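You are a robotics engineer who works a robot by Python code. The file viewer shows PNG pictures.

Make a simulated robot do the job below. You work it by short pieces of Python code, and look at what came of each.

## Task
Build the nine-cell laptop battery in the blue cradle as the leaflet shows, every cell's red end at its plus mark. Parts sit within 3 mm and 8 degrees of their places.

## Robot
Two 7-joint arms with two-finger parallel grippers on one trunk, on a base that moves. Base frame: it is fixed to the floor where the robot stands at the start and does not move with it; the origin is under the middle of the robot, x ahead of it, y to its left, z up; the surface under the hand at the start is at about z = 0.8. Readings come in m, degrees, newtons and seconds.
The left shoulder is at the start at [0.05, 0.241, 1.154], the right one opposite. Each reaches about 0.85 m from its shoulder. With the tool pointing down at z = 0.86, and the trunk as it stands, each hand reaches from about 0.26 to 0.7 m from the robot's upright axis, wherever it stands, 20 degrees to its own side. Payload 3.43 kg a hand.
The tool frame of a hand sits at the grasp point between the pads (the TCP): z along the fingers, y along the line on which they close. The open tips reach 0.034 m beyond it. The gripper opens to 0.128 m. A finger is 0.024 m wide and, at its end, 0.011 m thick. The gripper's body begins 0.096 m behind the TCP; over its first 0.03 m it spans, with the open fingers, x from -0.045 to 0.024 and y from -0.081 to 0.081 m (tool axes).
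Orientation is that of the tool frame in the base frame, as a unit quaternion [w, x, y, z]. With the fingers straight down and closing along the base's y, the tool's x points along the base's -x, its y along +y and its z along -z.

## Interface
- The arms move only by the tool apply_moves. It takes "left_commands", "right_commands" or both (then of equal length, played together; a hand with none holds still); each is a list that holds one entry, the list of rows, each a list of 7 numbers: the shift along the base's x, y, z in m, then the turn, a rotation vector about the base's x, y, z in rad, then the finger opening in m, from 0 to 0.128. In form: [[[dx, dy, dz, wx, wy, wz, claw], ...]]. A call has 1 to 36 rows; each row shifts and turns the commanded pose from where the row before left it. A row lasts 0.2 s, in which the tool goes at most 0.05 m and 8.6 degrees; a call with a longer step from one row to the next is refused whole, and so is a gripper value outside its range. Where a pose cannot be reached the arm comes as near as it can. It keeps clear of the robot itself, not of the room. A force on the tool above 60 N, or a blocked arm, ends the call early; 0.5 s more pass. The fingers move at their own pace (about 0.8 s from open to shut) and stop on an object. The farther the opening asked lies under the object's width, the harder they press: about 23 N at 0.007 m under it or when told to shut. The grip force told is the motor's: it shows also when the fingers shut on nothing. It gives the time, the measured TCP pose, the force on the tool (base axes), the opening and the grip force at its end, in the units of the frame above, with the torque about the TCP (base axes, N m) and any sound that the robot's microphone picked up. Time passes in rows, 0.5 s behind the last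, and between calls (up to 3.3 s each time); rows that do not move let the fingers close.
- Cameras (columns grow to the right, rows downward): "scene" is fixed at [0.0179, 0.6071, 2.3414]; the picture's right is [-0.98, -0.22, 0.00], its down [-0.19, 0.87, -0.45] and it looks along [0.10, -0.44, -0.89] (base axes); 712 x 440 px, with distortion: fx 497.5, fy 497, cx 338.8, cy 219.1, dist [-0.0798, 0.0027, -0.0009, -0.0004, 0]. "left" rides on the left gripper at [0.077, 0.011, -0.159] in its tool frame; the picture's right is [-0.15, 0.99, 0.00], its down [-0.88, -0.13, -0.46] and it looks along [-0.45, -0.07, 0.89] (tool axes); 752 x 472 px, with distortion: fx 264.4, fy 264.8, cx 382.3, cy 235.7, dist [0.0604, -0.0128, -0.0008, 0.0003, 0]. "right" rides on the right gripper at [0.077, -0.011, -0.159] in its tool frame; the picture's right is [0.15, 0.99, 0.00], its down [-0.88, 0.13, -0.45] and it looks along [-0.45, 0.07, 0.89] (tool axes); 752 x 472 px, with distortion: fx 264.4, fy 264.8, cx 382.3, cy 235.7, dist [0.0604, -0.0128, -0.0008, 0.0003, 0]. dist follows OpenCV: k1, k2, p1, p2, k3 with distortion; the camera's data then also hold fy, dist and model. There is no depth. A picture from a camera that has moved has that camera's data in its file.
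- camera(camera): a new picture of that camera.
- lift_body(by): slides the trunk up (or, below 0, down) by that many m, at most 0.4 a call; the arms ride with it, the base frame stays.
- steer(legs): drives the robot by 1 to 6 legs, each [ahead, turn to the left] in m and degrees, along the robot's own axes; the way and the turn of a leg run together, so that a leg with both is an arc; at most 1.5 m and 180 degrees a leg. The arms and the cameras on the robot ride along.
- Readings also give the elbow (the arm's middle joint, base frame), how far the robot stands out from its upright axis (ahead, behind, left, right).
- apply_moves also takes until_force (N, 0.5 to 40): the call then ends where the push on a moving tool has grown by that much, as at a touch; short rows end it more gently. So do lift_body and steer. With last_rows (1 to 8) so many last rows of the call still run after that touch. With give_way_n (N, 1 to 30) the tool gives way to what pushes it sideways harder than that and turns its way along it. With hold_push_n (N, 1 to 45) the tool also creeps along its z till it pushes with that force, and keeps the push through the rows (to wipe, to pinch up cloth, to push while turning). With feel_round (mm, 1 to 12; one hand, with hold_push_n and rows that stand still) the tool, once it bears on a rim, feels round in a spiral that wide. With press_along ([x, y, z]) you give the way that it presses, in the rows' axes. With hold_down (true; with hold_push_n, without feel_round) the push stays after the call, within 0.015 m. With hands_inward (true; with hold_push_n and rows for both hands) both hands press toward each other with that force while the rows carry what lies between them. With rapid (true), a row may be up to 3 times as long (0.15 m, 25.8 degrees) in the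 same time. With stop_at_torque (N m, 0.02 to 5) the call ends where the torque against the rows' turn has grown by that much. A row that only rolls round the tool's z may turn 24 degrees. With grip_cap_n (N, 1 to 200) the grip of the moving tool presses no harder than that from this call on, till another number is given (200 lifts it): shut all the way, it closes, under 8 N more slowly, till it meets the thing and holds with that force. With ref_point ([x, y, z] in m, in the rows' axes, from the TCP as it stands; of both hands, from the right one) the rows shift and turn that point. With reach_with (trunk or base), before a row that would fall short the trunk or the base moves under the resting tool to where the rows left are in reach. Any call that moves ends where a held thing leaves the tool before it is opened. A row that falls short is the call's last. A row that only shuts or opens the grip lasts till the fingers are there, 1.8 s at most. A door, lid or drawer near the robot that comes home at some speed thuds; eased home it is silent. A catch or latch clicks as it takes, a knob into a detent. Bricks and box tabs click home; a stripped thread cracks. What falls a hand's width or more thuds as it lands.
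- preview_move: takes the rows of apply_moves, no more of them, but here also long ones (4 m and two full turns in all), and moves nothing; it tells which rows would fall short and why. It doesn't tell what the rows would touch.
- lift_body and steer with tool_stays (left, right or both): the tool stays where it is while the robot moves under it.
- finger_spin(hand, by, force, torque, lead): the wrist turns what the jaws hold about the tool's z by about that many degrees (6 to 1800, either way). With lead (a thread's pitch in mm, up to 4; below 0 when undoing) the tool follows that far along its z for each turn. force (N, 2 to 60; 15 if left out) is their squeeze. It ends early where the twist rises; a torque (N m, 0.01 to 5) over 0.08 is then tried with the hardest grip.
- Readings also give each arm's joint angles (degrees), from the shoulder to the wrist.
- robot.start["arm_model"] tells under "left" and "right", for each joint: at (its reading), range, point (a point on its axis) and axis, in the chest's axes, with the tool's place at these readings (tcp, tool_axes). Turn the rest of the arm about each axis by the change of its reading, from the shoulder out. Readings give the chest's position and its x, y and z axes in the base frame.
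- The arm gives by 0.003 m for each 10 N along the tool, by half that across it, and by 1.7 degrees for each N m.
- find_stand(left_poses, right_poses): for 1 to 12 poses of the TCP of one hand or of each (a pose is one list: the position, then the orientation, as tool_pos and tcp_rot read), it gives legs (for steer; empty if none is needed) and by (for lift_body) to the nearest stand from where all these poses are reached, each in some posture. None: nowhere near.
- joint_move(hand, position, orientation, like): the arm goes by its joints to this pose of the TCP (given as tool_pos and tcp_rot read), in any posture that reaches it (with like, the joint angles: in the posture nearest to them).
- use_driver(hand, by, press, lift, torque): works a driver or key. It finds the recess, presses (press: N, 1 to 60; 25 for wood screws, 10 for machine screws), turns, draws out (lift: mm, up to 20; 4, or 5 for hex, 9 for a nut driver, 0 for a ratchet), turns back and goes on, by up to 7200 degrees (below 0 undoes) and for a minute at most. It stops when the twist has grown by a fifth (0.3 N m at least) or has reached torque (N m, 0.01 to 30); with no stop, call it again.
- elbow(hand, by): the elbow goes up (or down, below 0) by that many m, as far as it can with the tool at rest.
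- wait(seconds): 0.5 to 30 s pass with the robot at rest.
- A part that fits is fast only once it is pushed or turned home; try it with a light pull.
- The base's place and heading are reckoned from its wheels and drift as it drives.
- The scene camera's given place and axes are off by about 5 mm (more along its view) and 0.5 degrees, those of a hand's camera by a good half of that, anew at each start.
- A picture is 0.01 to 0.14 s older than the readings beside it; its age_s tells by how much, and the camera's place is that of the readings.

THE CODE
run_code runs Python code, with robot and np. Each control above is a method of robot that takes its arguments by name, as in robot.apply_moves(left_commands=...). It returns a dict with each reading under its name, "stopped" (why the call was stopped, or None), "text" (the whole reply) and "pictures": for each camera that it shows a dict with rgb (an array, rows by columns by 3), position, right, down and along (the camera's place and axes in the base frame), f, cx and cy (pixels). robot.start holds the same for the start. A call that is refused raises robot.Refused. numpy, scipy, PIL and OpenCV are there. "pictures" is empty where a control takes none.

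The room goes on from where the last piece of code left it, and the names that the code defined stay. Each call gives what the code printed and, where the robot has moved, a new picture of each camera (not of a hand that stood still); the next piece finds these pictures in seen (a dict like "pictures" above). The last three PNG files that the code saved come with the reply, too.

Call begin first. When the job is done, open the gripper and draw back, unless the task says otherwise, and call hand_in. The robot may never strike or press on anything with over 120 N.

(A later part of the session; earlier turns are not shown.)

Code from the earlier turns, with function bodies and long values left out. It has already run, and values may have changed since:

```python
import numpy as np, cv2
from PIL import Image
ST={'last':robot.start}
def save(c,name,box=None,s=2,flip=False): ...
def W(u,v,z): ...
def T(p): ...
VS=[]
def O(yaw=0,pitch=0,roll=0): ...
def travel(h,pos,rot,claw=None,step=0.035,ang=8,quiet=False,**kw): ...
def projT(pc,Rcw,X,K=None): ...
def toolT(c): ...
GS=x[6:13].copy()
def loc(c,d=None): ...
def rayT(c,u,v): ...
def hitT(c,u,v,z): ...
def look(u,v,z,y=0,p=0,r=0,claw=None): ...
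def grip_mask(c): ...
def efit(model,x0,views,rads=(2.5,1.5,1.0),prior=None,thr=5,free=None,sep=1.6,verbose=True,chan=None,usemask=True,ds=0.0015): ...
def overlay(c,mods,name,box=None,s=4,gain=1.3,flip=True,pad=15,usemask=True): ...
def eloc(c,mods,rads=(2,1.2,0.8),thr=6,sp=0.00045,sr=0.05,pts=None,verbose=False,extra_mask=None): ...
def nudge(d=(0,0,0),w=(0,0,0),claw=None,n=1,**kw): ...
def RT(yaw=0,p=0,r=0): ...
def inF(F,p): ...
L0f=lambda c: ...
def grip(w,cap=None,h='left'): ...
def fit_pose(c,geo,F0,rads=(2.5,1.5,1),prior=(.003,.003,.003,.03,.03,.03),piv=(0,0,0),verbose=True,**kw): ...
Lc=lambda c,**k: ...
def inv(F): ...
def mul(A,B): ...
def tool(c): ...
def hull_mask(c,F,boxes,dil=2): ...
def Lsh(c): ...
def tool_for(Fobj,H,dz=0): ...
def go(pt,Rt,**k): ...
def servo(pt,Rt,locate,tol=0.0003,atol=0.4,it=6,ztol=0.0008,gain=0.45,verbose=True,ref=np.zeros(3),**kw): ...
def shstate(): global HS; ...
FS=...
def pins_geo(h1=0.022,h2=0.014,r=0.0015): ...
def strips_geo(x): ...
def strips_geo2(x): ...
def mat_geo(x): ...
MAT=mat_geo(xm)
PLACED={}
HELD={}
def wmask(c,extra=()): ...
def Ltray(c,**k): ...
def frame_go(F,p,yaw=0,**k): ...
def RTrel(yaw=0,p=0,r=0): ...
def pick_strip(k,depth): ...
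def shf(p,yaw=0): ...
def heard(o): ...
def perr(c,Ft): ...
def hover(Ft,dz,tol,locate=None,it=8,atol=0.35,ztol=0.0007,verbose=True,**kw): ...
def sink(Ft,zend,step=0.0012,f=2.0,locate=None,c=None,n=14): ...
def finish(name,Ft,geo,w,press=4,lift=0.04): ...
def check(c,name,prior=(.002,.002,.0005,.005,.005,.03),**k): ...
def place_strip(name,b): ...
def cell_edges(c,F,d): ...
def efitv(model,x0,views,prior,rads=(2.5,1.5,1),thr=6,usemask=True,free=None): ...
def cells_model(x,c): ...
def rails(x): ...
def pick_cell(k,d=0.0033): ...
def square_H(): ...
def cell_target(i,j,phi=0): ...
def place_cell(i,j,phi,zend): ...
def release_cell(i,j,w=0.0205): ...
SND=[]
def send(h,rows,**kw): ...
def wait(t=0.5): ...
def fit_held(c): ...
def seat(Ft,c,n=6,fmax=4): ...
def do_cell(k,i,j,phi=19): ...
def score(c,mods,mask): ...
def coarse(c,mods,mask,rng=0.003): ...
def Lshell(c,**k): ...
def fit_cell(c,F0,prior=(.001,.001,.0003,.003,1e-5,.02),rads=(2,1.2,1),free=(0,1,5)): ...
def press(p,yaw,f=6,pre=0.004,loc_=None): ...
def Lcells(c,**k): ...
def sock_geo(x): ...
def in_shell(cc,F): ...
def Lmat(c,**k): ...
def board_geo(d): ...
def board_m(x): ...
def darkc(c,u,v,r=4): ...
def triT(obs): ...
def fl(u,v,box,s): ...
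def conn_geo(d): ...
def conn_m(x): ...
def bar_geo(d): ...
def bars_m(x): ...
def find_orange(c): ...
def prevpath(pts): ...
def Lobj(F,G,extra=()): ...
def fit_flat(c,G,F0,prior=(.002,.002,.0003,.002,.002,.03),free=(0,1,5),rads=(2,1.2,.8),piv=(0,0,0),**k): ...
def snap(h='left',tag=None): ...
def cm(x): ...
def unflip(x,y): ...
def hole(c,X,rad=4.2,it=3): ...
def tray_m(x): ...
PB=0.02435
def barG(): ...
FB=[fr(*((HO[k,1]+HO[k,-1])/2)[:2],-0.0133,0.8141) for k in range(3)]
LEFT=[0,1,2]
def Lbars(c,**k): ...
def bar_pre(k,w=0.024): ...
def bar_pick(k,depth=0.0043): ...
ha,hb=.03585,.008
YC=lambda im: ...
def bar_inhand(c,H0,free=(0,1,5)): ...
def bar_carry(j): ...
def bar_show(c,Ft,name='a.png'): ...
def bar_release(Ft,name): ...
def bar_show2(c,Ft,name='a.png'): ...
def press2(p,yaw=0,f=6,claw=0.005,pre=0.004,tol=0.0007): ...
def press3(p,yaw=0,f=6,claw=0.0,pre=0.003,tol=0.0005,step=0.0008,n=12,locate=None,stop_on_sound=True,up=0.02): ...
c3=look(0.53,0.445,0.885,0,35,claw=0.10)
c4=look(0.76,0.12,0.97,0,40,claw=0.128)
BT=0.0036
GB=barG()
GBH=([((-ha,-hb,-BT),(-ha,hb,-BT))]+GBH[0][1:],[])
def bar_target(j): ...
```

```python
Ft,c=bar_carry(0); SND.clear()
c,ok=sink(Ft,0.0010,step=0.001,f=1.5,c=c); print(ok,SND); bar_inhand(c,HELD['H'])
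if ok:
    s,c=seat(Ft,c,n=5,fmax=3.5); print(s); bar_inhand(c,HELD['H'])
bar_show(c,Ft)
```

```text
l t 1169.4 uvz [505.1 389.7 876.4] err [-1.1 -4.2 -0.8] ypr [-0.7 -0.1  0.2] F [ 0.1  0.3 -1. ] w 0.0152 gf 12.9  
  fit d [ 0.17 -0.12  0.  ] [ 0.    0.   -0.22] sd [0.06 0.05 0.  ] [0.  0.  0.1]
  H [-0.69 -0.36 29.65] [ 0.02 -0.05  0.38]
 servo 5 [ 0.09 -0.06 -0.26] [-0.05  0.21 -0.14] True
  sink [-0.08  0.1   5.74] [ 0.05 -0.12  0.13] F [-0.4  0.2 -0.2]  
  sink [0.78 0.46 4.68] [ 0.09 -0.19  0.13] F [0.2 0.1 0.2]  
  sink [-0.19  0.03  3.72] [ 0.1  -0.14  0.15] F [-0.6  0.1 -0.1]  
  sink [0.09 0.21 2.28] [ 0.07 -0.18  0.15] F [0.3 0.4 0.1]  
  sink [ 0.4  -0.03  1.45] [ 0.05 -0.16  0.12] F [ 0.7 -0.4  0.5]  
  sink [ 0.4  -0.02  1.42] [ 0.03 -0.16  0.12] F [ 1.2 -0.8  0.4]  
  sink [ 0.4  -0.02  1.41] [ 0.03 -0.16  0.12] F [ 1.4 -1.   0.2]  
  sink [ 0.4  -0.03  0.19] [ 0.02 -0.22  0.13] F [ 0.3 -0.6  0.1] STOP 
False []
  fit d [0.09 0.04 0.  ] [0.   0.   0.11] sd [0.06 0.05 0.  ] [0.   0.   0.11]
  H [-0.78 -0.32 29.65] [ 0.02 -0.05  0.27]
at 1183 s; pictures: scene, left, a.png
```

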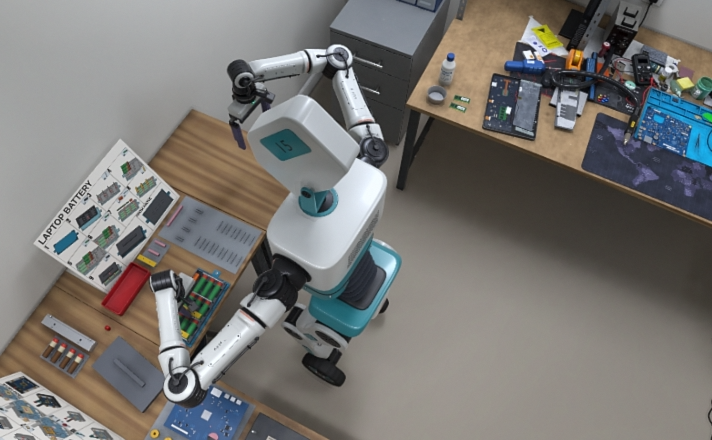

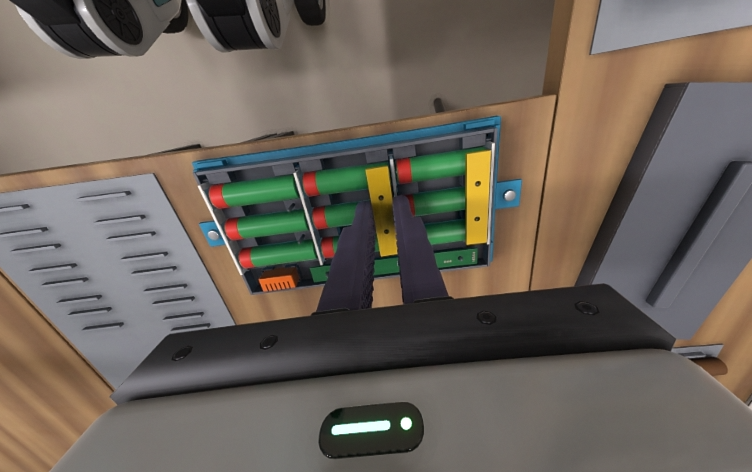

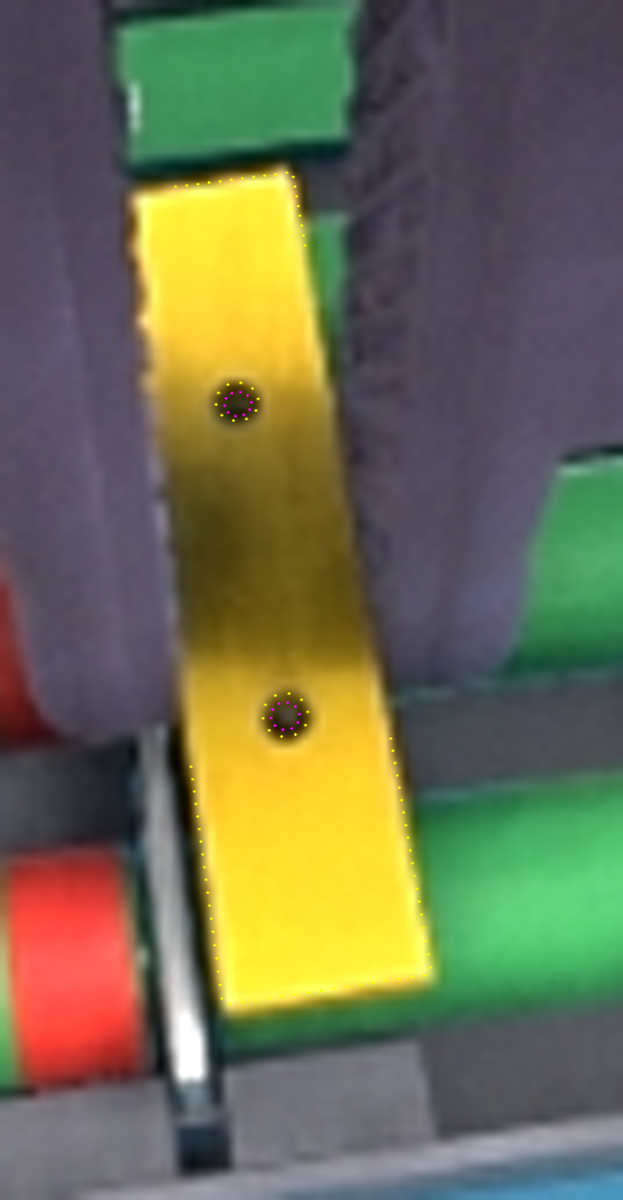

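```python
for i in range(7):
    F=T(ST['last']['left_mean force'])
    nudge([np.clip(F[0]*0.0003,-.0004,.0004),np.clip(F[1]*0.0003,-.0004,.0004),-0.0008]); c=Lshell(loc(snap())); e,w=perr(c,Ft); F=T(ST['last']['left_mean force'])
    print((e*1e3).round(2),w.round(2),F.round(1),SND)
    if SND or F[2]>6.5: break
bar_inhand(c,HELD['H']); print(ST['last']['text'])
```

```text
[ 0.43 -0.07 -0.38] [ 0.05 -0.19  0.13] [0.4 0.  1.5] []
[ 0.41 -0.1  -0.36] [ 0.13 -0.25  0.18] [1.  0.9 5.2] []
[ 0.41 -0.05 -0.4 ] [-0.05 -0.2   0.15] [ 0.8 -1.   4.6] []
[ 0.48 -0.07 -0.4 ] [ 0.03 -0.19  0.14] [-0.7  0.8  7.4] []
  fit d [0.13 0.03 0.  ] [0.   0.   0.11] sd [0.06 0.05 0.  ] [0.  0.  0.1]
  H [-0.82 -0.33 29.65] [ 0.02 -0.05  0.28]
time: 1186.6
left_tool_pos: [0.5857, 0.2606, 0.862]
left_tcp_rot: [0.0, 0.122, 0.993, 0.0]
left_wrist_force: [-1.0, 0.9, 7.6]
left_mean force: [-0.46, 0.9, 7.42]
left_moment: [-0.04, 0.11, 0.0]
left_gripper_width: 0.0152
left_finger_force: 13.4
left_joint angles: [64.6, 82.8, -75.4, 124.3, -98.6, 83.1, -133.6]
left_elbow: [0.4212, 0.51, 1.1378]
right_tool_pos: [0.5058, -0.3069, 1.0782]
right_tcp_rot: [-0.002, 0.166, 0.986, -0.003]
right_wrist_force: [-0.2, -0.6, 0.1]
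right_mean force: [-0.46, -0.01, 0.26]
right_moment: [0.0, -0.03, 0.04]
right_gripper_width: 0.128
right_finger_force: 0.1
right_joint angles: [109.5, 42.2, -87.2, 98.1, -73.1, 103.8, -121.4]
right_elbow: [0.2698, -0.4755, 1.2395]
trunk travel left (down, up): [-0.329, 0.072]
robot x, y, heading: [0.1418, 0.0276, -18.8]
stands out: [0.494, 0.28, 0.61, 0.498]
chest position: [0.1455, 0.0248, 1.1579]
chest axes: [[0.9469, -0.3216, 0.0005], [0.3216, 0.9469, 0.0004], [-0.0006, -0.0002, 1.0]]
at 1187 s; pictures: scene
```

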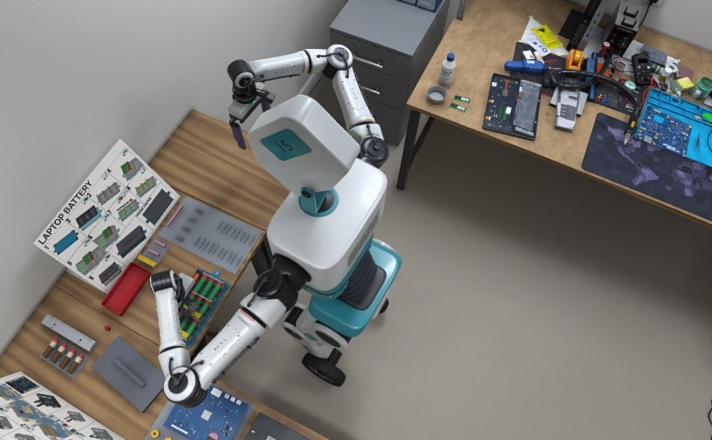

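```python
for i in range(8):
    nudge([0,0,0.0009]); c=Lshell(loc(snap())); e,w=perr(c,Ft); F=T(ST['last']['left_mean force'])
    print((e*1e3).round(2),w.round(2),F.round(1),SND)
    if SND or F[2]<-1.5 or e[2]>0.0006: break
H2=bar_inhand(c,HELD['H'])
```

```text
[ 0.49 -0.07 -0.38] [ 0.04 -0.17  0.14] [-0.6  0.2  5.2] []
[ 0.48 -0.04 -0.39] [-0.07 -0.2   0.13] [ 0.3 -0.9  4.9] []
[ 0.4  -0.   -0.37] [-0.05 -0.2   0.1 ] [ 1.1 -1.6  2.4] []
[ 0.39 -0.03 -0.32] [ 0.05 -0.18  0.12] [ 0.7 -0.9  0.1] []
[ 0.41 -0.01  0.66] [ 0.01 -0.14  0.12] [ 0.8 -0.2 -0.3] []
  fit d [0.08 0.03 0.  ] [0.   0.   0.11] sd [0.06 0.05 0.  ] [0.  0.  0.1]
  H [-0.77 -0.33 29.65] [ 0.02 -0.05  0.28]
at 1191 s; pictures: scene
```

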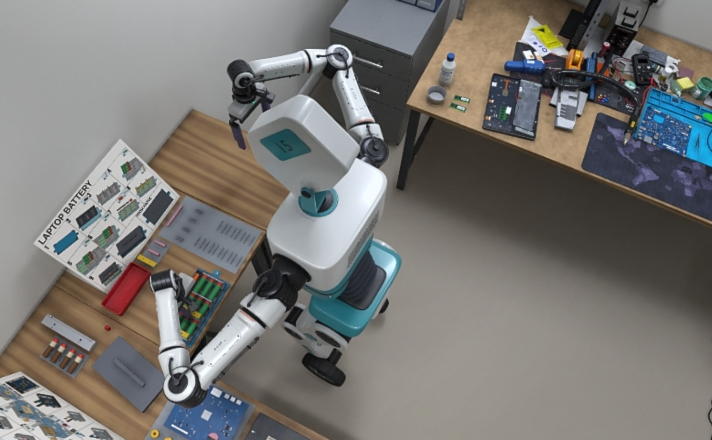

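```python
c=bar_release(Ft,'y0'); print(SND)
c=press3([0.0003,PB,0.0211],f=17,claw=0.0,step=0.0012,n=14)
```

```text
l t 1193.4 uvz [506.  392.9 863.1] err [ 2.  -2.3 -1.7] ypr [-0.3 -0.   0.1] F [-0.3  0.5  0. ] w 0.0191 gf 0.0  
  fit d [ 0.33 -0.06  0.  ] [0.   0.   0.55] sd [0.08 0.02 0.  ] [0.   0.   0.07]
[]
l t 1198.0 uvz [504.9 394.4 879.7] err [ 1.  -0.9 -1.1] ypr [-0.3 -0.   0. ] F [0.7 0.7 0.1] w 0.0 gf 3.1  
 servo 2 [-0.06  0.29 -1.14] [-0.05  0.15 -0.03] True
  tip [ 0.43 23.91 24.22] [-0.3  0.4 -0.1] 
  tip [-0.12 24.85 22.17] [0.  0.2 0. ] 
  tip [-0.7  24.49 21.73] [0.7 0.2 2.3] 
  tip [-0.67 24.49 21.69] [ 1.2 -0.   2.7] 
  tip [-0.5  24.42 21.6 ] [-1.9  1.2  6. ] 
  tip [-0.49 24.39 21.57] [-2.3  1.6  8.3] 
  tip [-0.53 24.43 21.58] [-4.1  1.6 11.1] 
  tip [-0.49 24.21 21.49] [-5.2  2.6 13.6] 
  tip [-0.52 24.24 21.45] [-4.8  1.7 17.9]
at 1209 s; pictures: scene, left, a.png
```

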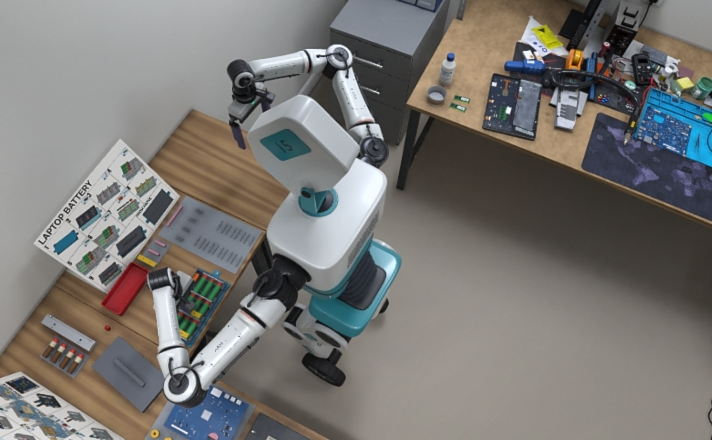

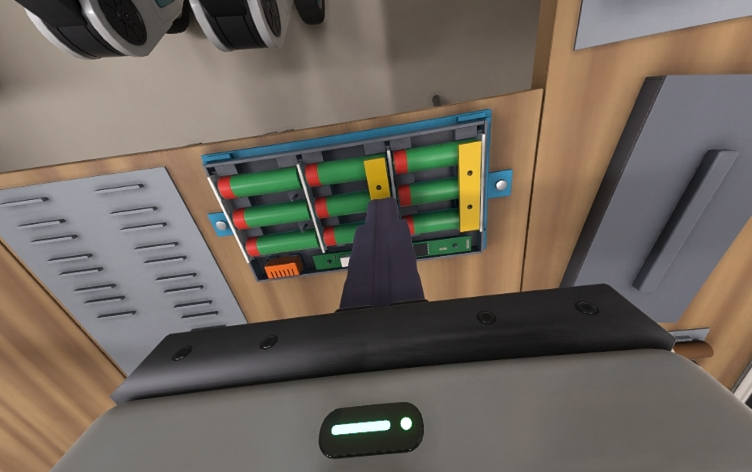

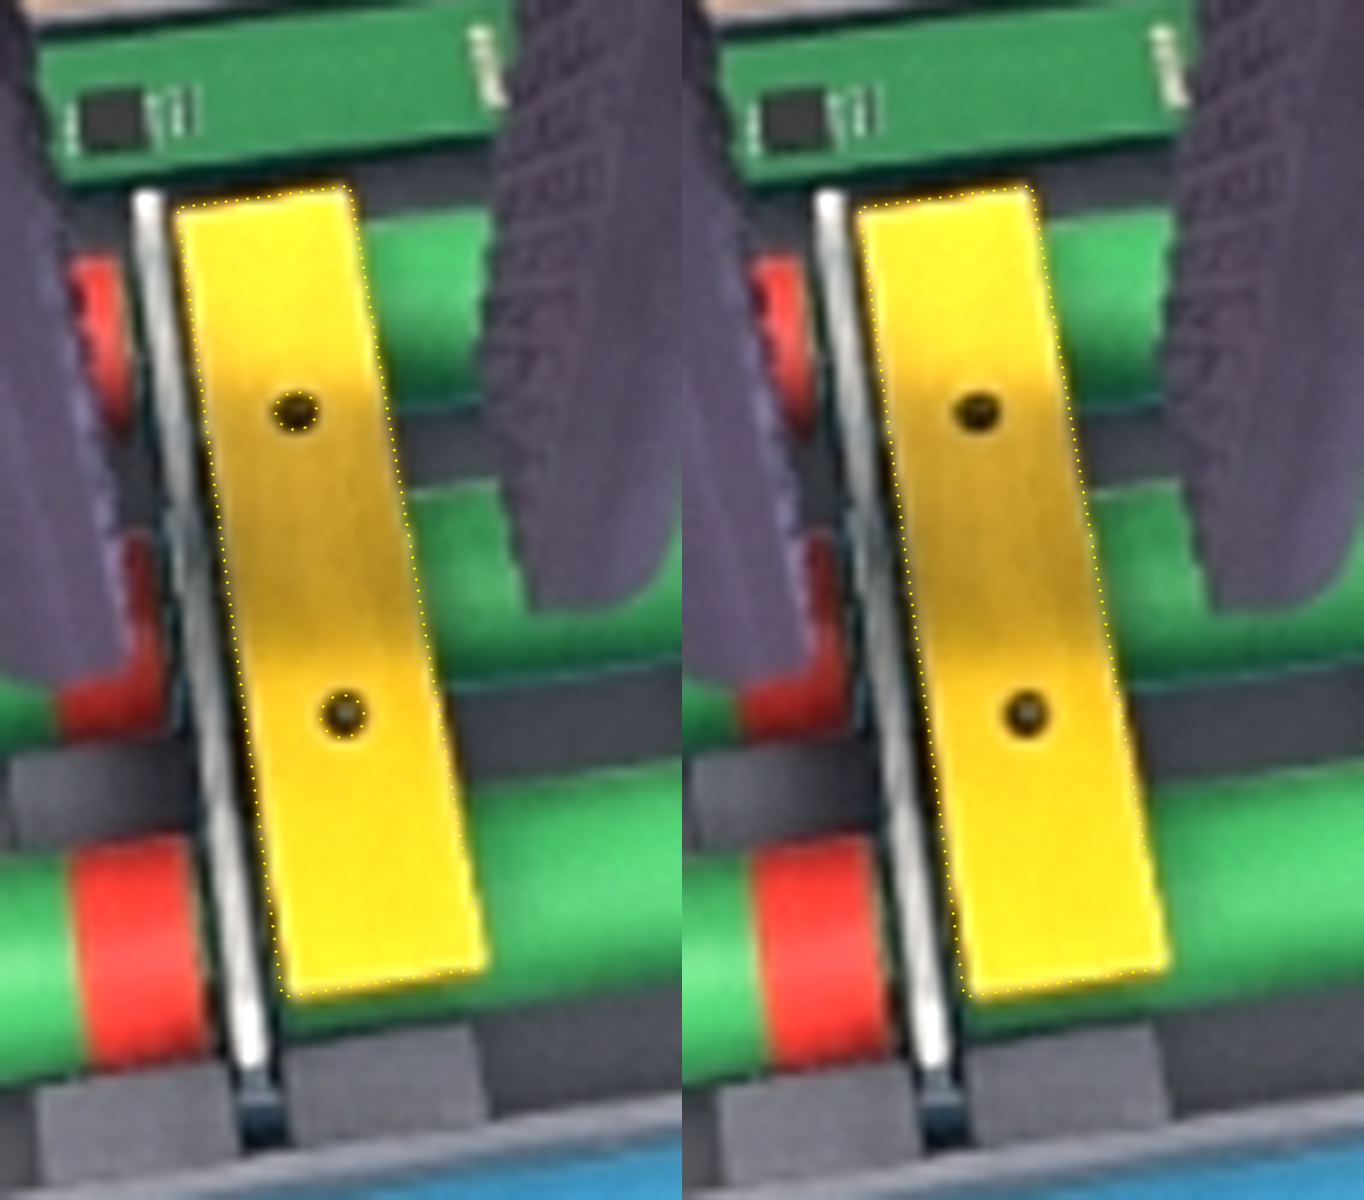

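```python
c=press3([0.0005,PB,0.0211],f=17,claw=0.0065,step=0.0012,n=14)
```

```text
l t 1210.3 uvz [509.8 394.6 878.4] err [ 3.  -0.1 -1.8] ypr [-0.7  0.3  0. ] F [-0.4  0.3  0.8] w 0.0062 gf 0.0  
 servo 2 [ 0.35  0.29 -0.66] [-0.    0.39  0.01] True
  tip [ 0.71 23.14 22.9 ] [0.3 0.4 0.3] 
  tip [ 0.16 24.11 21.83] [-0.1 -0.1 -0.1] 
  tip [ 0.18 24.09 21.68] [-0.6 -0.5  1.8] 
  tip [ 0.27 24.12 21.67] [-1.6 -0.4  5. ] 
  tip [ 0.28 24.1  21.66] [-1.9  0.   8. ] 
  tip [ 0.3  24.07 21.6 ] [-2.3  0.   9.8] 
  tip [ 0.27 24.14 21.57] [-1.9 -0.8 11.6] 
  tip [ 0.4  23.99 21.53] [-3.9  0.1 14.6] 
  tip [ 0.35 24.11 21.52] [-3.7 -1.  16.4] 
  tip [ 0.25 24.06 21.48] [-2.7 -0.8 18.8]
at 1222 s; pictures: scene, left
```

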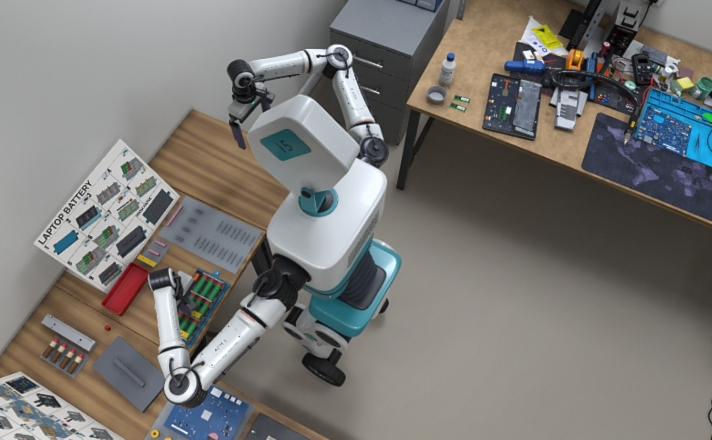

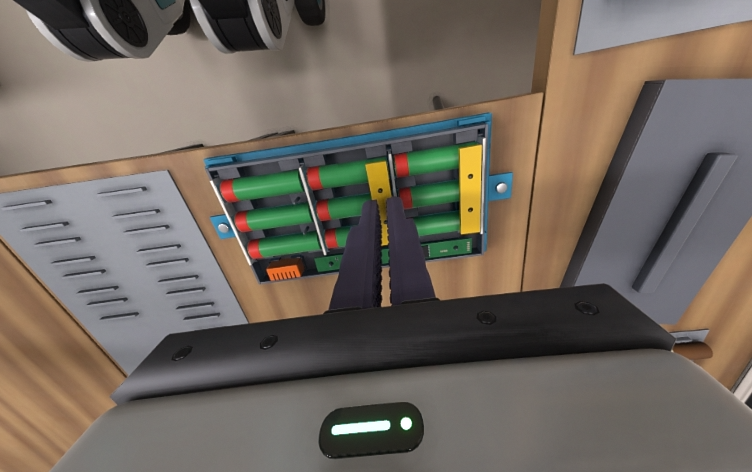

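```python
def feel(p,claw=0.0,yaw=0):
    Rg=FS[1]@RTrel(yaw); pg=inF(FS,p)+[0,0,0.033]
    go(pg+[0,0,0.014],Rg,claw=claw,quiet=True)
    c=servo(pg+[0,0,0.0025],Rg,Lshell,tol=0.0012,ztol=0.0012,it=6,until_force=3,verbose=False)
    for i in range(10):
        e=c['pt']-pg
        nudge([-e[0]*0.3,-e[1]*0.3,-0.0008]); c=Lshell(loc(snap())); F=T(ST['last']['left_mean force'])
        if F[2]>2.0: break
    print(np.round(np.array(p)*1e3,1),'tip',(FS[1].T@(c['pt']-[0,0,.033]-FS[0])*1e3).round(2),F.round(1),'raw z',round(toolT(c)[0][2]*1e3,2),SND or '')
    nudge([0,0,0.016],n=2)
grip(0.0)
for p in([0,-0.005,0.0175],[-GS[4],-0.005,0.0175],[GS[4],-0.005,0.0175],[0,GS[5]-0.005,0.0175],[0,-GS[5]-0.005,0.0175]): feel(p)
```

```text
l t 1223.1 uvz [505.6 394.2 877.7] err [-0.1 -1.5 -1.4] ypr [-0.7  0.3  0. ] F [-0.3 -0.6 -0.6] w 0.0003 gf 4.5  
[ 0.  -5.  17.5] tip [ 1.38 -5.42 17.3 ] [-0.   0.6  2.2] raw z 862.03 
[-27.9  -5.   17.5] tip [-27.92  -5.89  17.37] [1.7 0.6 2.1] raw z 862.46 
[27.9 -5.  17.5] tip [28.06 -5.32 17.34] [0.  0.6 2.3] raw z 861.89 
[ 0.  65.2 17.5] tip [ 0.32 66.15 17.34] [0.7 2.3 2.2] raw z 862.3 
[  0.  -75.2  17.5] tip [  0.13 -75.58  17.6 ] [-0.2  0.3  2.2] raw z 862.26
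at 1265 s; pictures: scene, left
```

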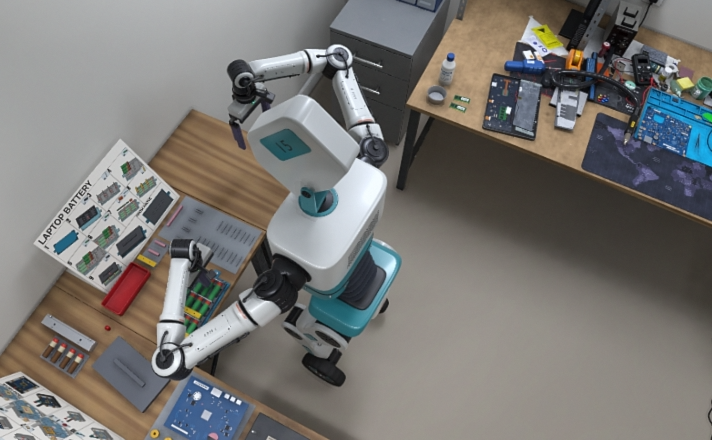

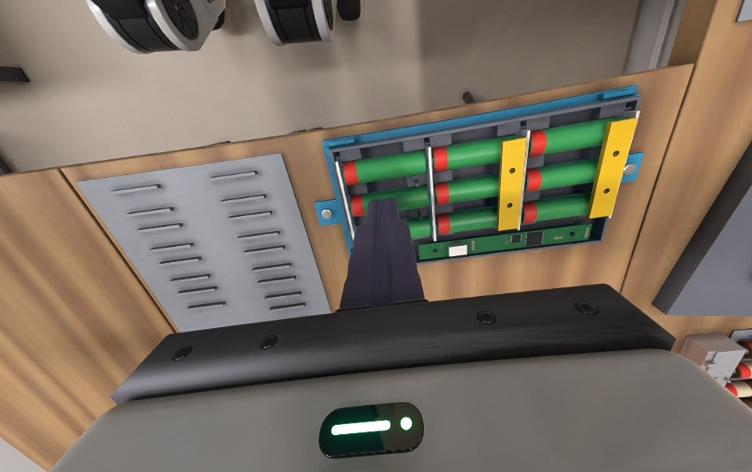

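```python
travel('left',W(0.51,0.33,0.91),O(0),claw=0.128)
travel('left',W(0.51,0.36,0.91),O(90),claw=0.128)
prevpath([(np.array([0.508,0.425,0.875]),RTrel(90,42,0))])
c5=look(0.508,0.425,0.875,90,42,claw=0.128); Lshell(c5,verbose=True); c5['keep']=1
p=projT(c5['pc'],c5['Rw'],Ft[0][None])[0].astype(int)
save(c5,'a.png',box=(p[0]-85,p[1]-40,p[0]+85,p[1]+75),s=8,flip=True)
```

```text
l t 1266.5 uvz [511.5 329.4 909.1] err [ 1.5 -0.6 -0.9] ypr [-0.3  0.5 -0.1] F [-0.2  0.5  0.5] w 0.1277 gf 0.1  
l t 1269.2 uvz [512.2 357.6 909.1] err [ 2.2 -2.4 -0.9] ypr [89.8  0.4 -0. ] F [-0.1  0.1  0. ] w 0.1277 gf 0.0  
3 every row is in reach
l t 1270.8 uvz [506.7 424.4 873.1] err [-1.3 -0.6 -1.9] ypr [90.  42.6  0.2] F [ 0.2  0.  -0.5] w 0.1277 gf 0.1  
loc n 474 med 0.14 d [1.05 0.69 0.71] [ 0.06 -0.02 -0.05] tcp [508.01 424.38 873.45] ypr [89.9  42.6   0.18]
at 1271 s; pictures: scene, left, a.png
```

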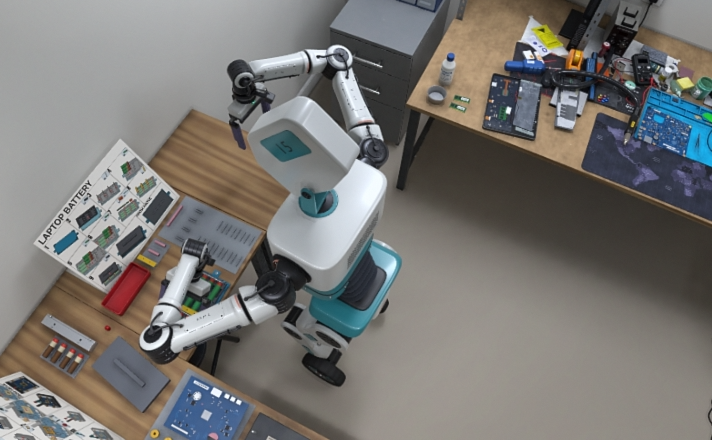

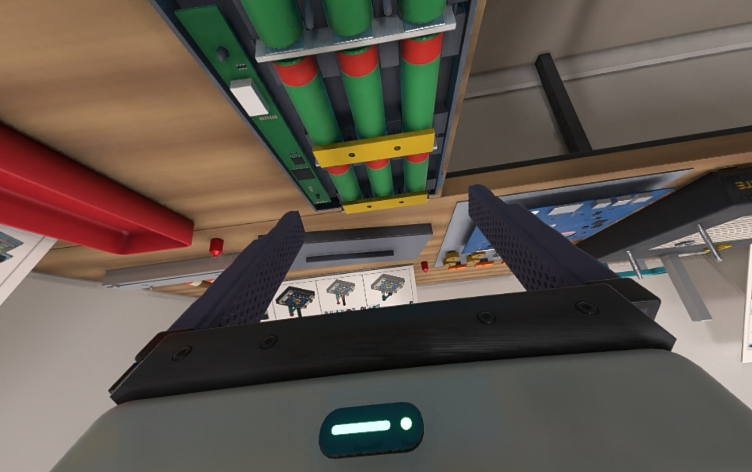

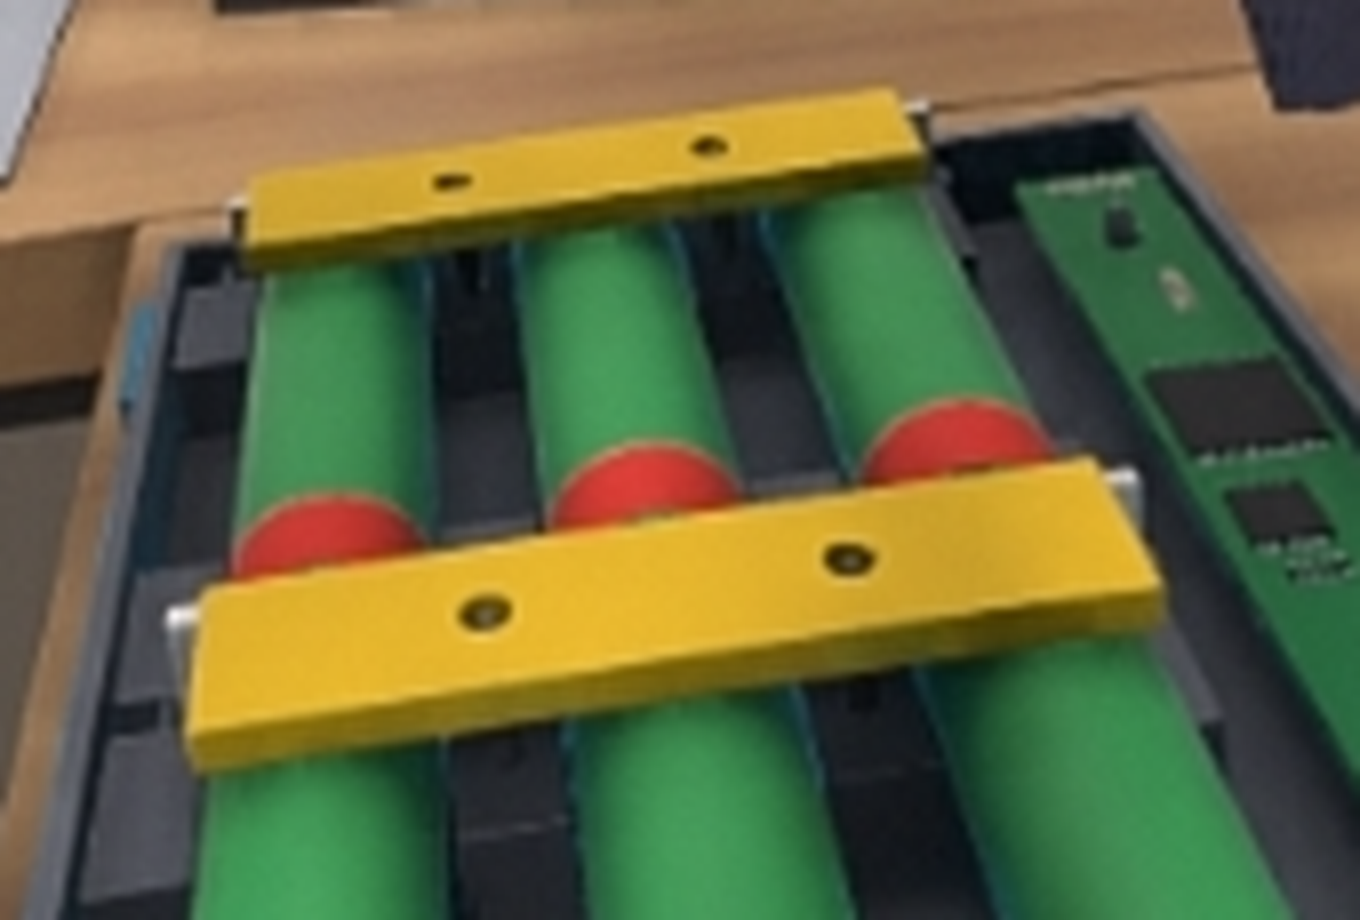

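```python
ov=[cc for cc in VS[-60:-1] if 'rgb' in cc and 'd' in cc]
print(len(ov))
last=ov[-1]
def topG(x): 
    F=shf([x[0],x[1],x[2]],np.degrees(x[3])); t=x[4]
    E=[((-ha,-hb,0),(ha,-hb,0)),((-ha,hb,0),(ha,hb,0)),((ha,-hb,0),(ha,hb,0)),((-ha,-hb,0),(-ha,hb,0)),((-ha,-hb,-t),(ha,-hb,-t))]
    return F,E,[]
for j in(0,1):
    x,sd=efit(topG,[0.0003,j*GS[5]+PB,0.0212,0.005,0.0036],[c5],rads=(2,1.2,.8),prior=[.001,.00001,.002,.02,.002],sep=0); print(j,(x*1e3).round(2),(sd*1e3).round(2))
    for s in(-1,1):
        X=inF(shf([0.0003,j*GS[5]+PB,0.0212]),[s*0.01403,0,0]); ob=[]
        for cc in [c5,last,ov[-12],ov[-25]]:
            q=projT(cc['pc'],cc['Rw'],np.array([X]))[0].round().astype(int)
            if grip_mask(cc)[q[1]-5:q[1]+6,q[0]-5:q[0]+6].any(): continue
            h=hole(cc,X)
            if h is not None: ob.append((cc,*h))
        P=triT(ob); print('  ',len(ob),(FS[1].T@(P-FS[0])*1e3).round(2),[np.round(projT(o[0]['pc'],o[0]['Rw'],P[None])[0]-o[1:],1).tolist() for o in ob])
    if j==0: overlay(c5,[topG(x)],'a.png',s=10)
```

```text
40
n 156 med px 0.101
0 [-0.14 24.35 21.71 -3.63  3.56] [0.05 0.01 0.03 1.29 0.05]
   4 [-13.93  24.13  21.93] [[-0.1, 0.1], [-0.0, -0.2], [-0.0, 0.0], [-0.0, 0.0]]
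   3 [13.98 24.5  21.49] [[0.0, 0.1], [-0.1, -0.1], [0.1, 0.0]]
n 156 med px 0.099
1 [-0.56 94.54 21.59 -3.2   3.72] [0.09 0.01 0.03 2.52 0.06]
   4 [-14.45  94.44  21.69] [[-0.2, 0.2], [-0.1, -0.2], [0.0, -0.0], [-0.1, -0.0]]
   3 [13.49 94.79 21.22] [[-0.2, 0.2], [-0.3, -0.2], [0.1, -0.0]]
at 1271 s; pictures: a.png
```

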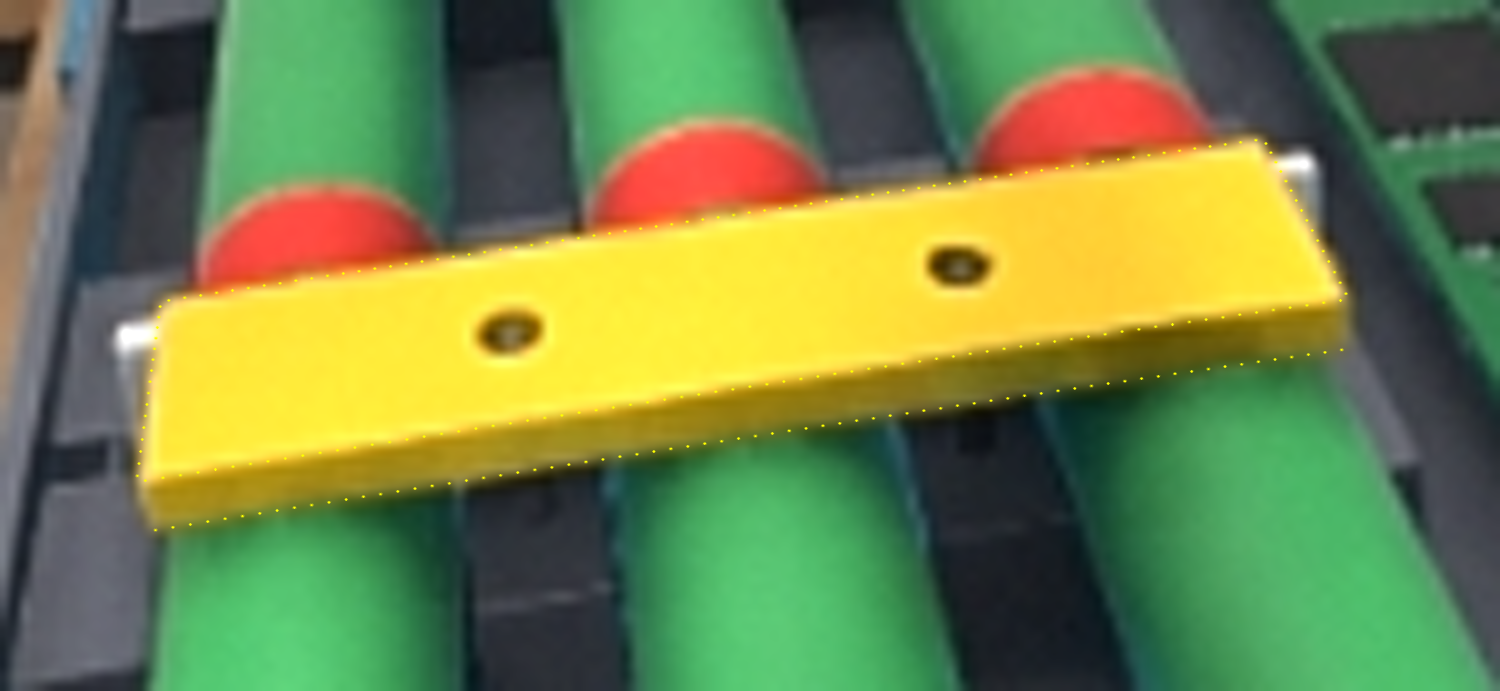

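```python
c6=look(0.508,0.365,0.872,90,42,claw=0.128); Lshell(c6,verbose=True); c6['keep']=1
X=inF(FS,[0,-GS[5]+PB,0.017]); p=projT(c6['pc'],c6['Rw'],X[None])[0].astype(int)
im=c6['rgb'][p[1]-35:p[1]+35,p[0]-65:p[0]+65]; im=(255*(im/255.)**0.6).astype(np.uint8)
Image.fromarray(im[::-1,::-1]).resize((1430,770),Image.LANCZOS).save('a.png')
```

```text
l t 1272.1 uvz [509.2 362.6 870.5] err [ 1.2 -2.4 -1.5] ypr [90.  42.7  0.1] F [ 0.3  0.5 -0.7] w 0.1277 gf 0.1  
loc n 732 med 0.18 d [0.24 1.07 0.14] [ 0.08  0.02 -0.1 ] tcp [509.4  364.91 870.66] ypr [90.   42.59  0.04]
at 1273 s; pictures: scene, left, a.png
```

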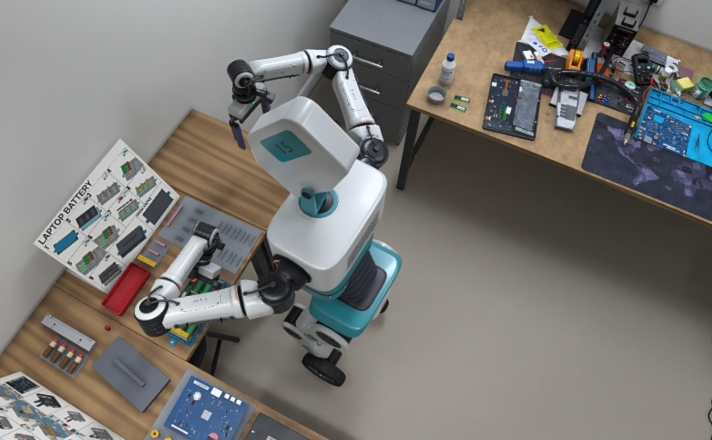

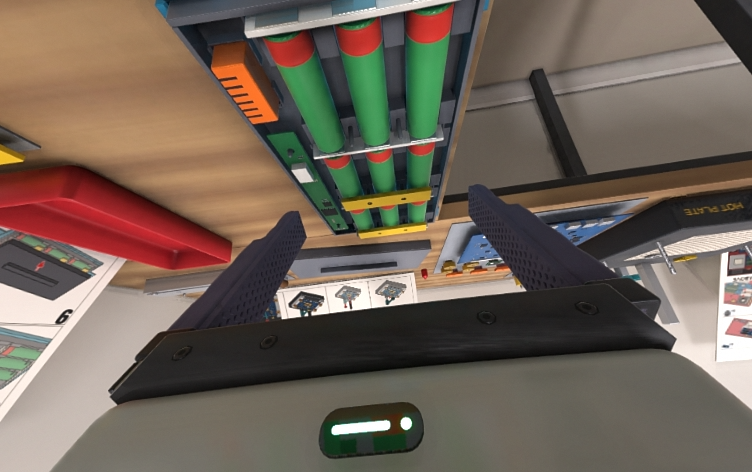

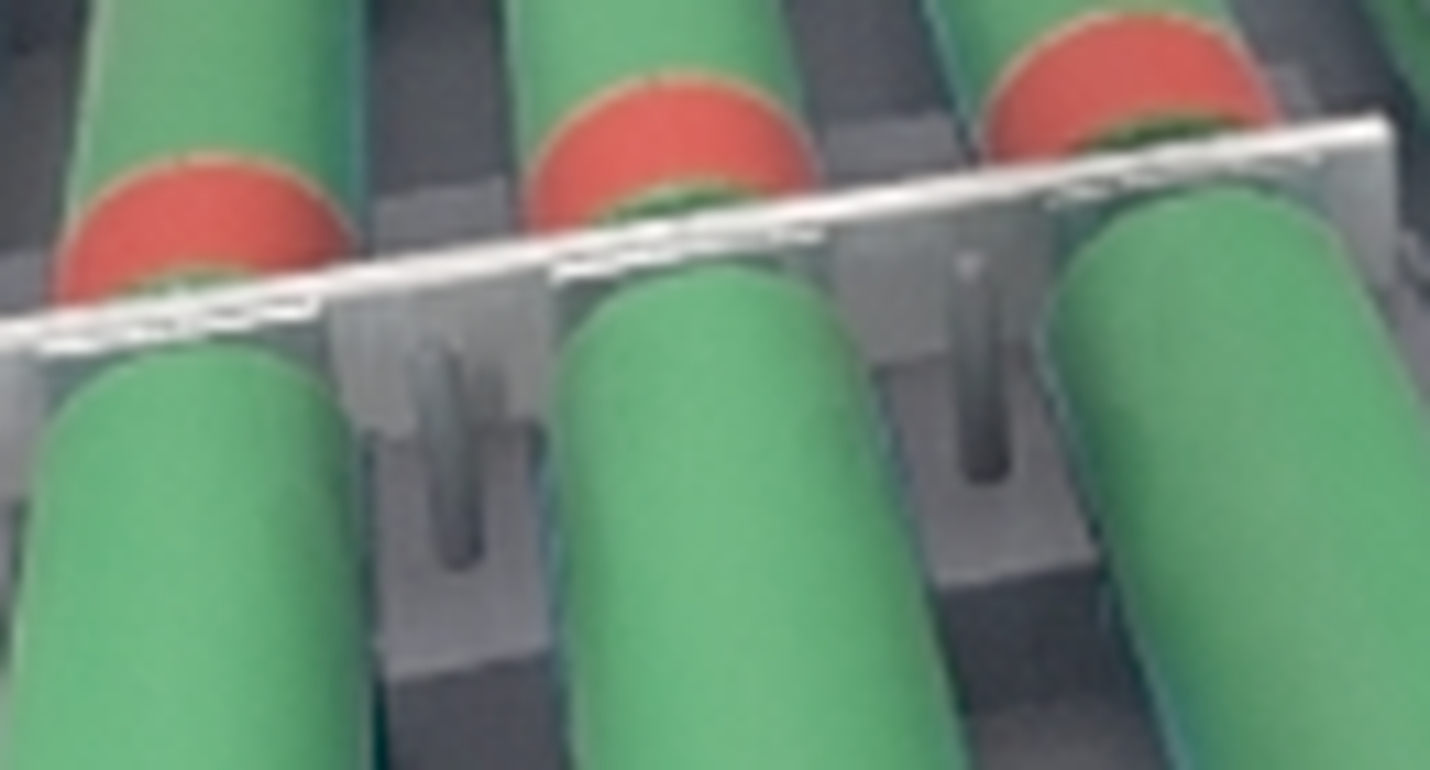

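```python
travel('left',W(0.51,0.35,0.91),O(90),claw=0.05); travel('left',W(0.51,0.33,0.90),O(0),claw=0.0)
b0=-GS[5]+PB
for p in([-0.030,b0-0.004,0.0175],[0.030,b0-0.004,0.0175],[0.030,-GS[5]-0.015,0.0175]): feel(p)
```

```text
l t 1274.2 uvz [511.1 347.5 911.7] err [ 1.1 -2.5  1.7] ypr [89.7  0.4 -0. ] F [ 0.1 -0.2  0.3] w 0.0856 gf 0.0  
l t 1277.5 uvz [510.2 328.5 898.5] err [ 0.2 -1.5 -1.5] ypr [-0.3  0.5 -0.2] F [ 0.8 -0.3  0.5] w 0.0 gf 0.0  
[-30.  -49.8  17.5] tip [-29.69 -50.11  17.43] [ 0.9 -0.7  2.1] raw z 862.19 
[ 30.  -49.8  17.5] tip [ 30.15 -50.31  17.43] [-1.4 -0.4  2. ] raw z 862.67 
[ 30.  -85.2  17.5] tip [ 29.57 -84.98  17.31] [ 0.3 -0.9  2.4] raw z 862.23
at 1303 s; pictures: scene, left
```

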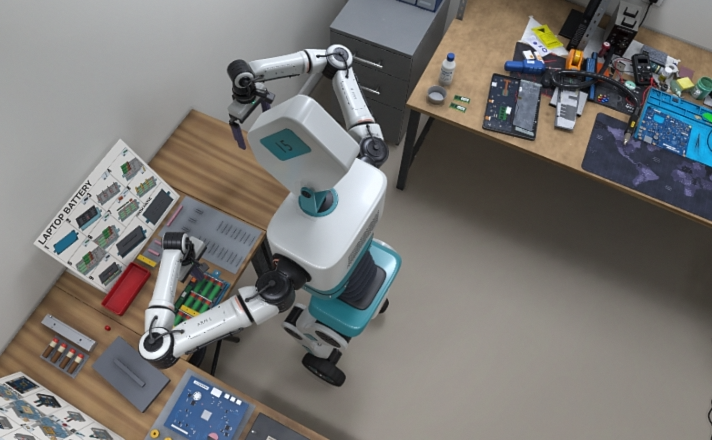

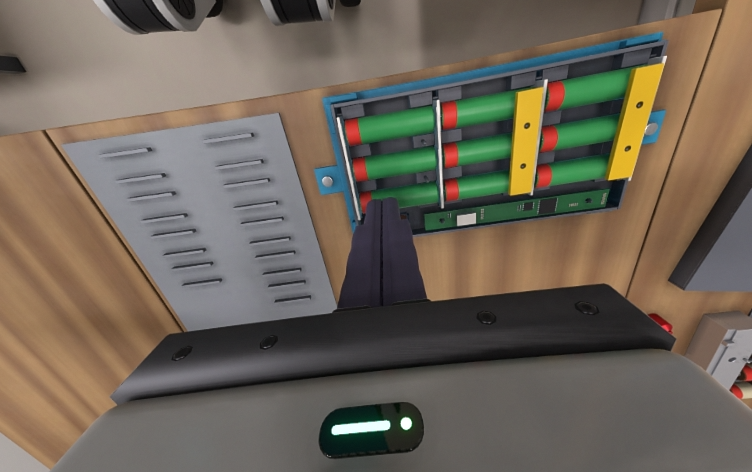

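```python
c=bar_pre(2,w=0.022)
```

```text
l t 1306.7 uvz [745.5 307.  854.8] err [-1.8 -1.6 -4.3] ypr [-0.8  0.3  0. ] F [-0.4 -0.1  0.7] w 0.0219 gf 0.1  
 servo 7 [-0.33 -0.11 -0.14] [ 0.28 -0.04  0.02] True
 hole off [-2.19 -0.22  0.  ]
 hole off [-2.19 -0.05  0.  ]
at 1313 s; pictures: scene, left, a.png
```

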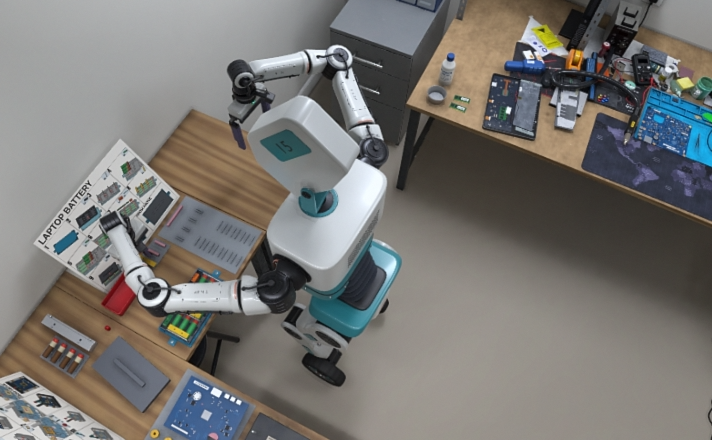

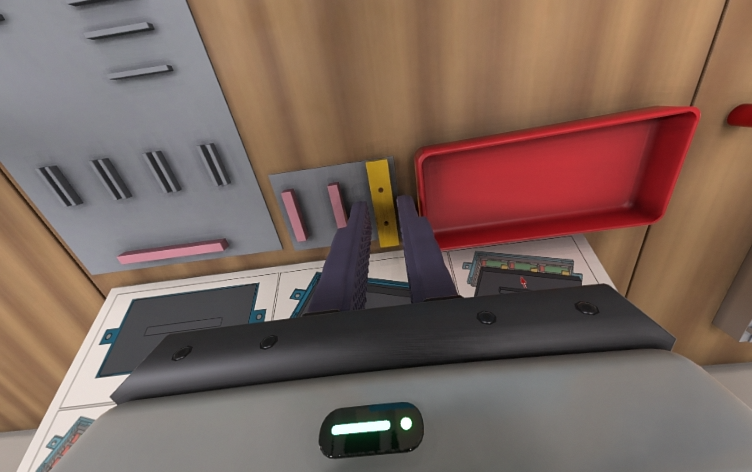

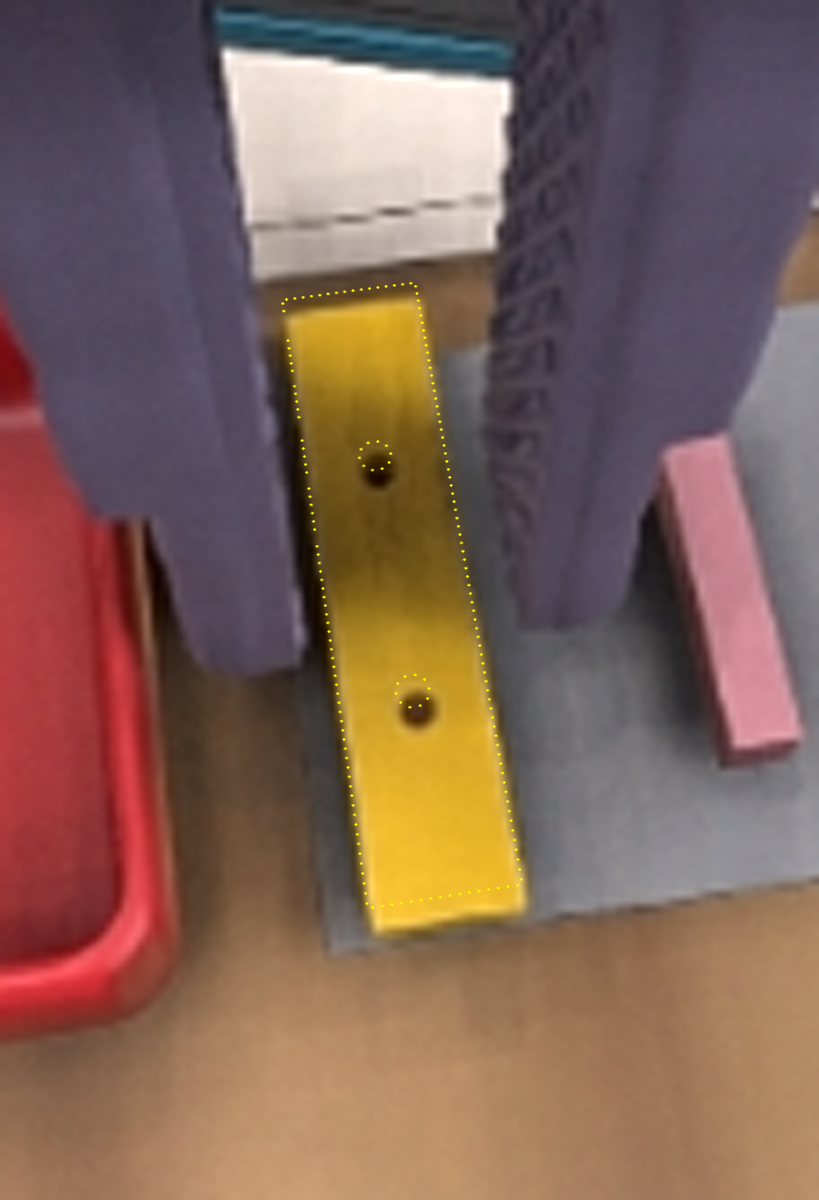

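```python
def Lbars(c,**k):
    loc(c); F=FB[LEFT[0]]; X=np.array([inF(F,[s*0.01403,0,0]) for s in(-1,1)])
    hs=[hole(c,x,it=5) for x in X]
    dd=np.mean([x-hitT(c,*h,x[2]) for x,h in zip(X,hs)],0); c['d']=np.r_[dd,0,0,0]
    return eloc(c,[MAT,(F,*GB)],rads=(1.5,1.0,0.8),pts=(X,np.array(hs)),**k)
c=Lbars(loc(snap()),verbose=True)
F=FB[2]; c=servo(F[0]+[0,0,0.033+0.005],F[1]@RTrel(0),Lbars,tol=[0.0008,0.0005],ztol=0.001,it=6)
c=bar_pick(2,depth=0.0023)
```

```text
loc n 236 med 0.1 d [-0.67 -0.05 -0.28] [ 0.02  0.01 -0.01] tcp [749.75 308.74 853.42] ypr [-0.71  0.01 -0.28]
 servo 2 [-0.59  0.49 -0.55] [ 0.24  0.02 -0.03] True
l t 1317.0 uvz [748.7 307.9 845.4] err [ 0.8 -1.7 -1.5] ypr [-0.6  0.  -0.3] F [-0.6 -1.3 -0.1] w 0.0219 gf 0.0  
 servo 3 [-0.24 -0.18  0.17] [ 0.3   0.03 -0.05] True
l t 1320.6 uvz [747.9 308.8 844.4] err [ 1.4 -1.3 -2.1] ypr [-0.6  0.  -0.3] F [ 0.4  0.5 -0.3] w 0.0178 gf 0.0  
l t 1322.1 uvz [747.9 308.9 844.4] err [ 1.4 -1.2 -2.1] ypr [-0.6  0.  -0.3] F [-0.6 -0.7 -0.2] w 0.0154 gf 13.8  
  H0 [ 0.13 -0.22 30.82] [-0.28  0.03  0.08]
l t 1324.2 uvz [747.  307.9 881.1] err [ 0.5 -2.2 -1.4] ypr [-0.7  0.  -0.3] F [ 0.6  0.8 -0.1] w 0.0154 gf 13.4  
  fit d [-0.01 -0.07  0.  ] [ 0.    0.   -0.24] sd [0.07 0.05 0.  ] [0.   0.   0.11]
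  H [ 0.14 -0.29 30.82] [-0.28  0.03  0.31]
at 1325 s; pictures: scene, left, a.png
```

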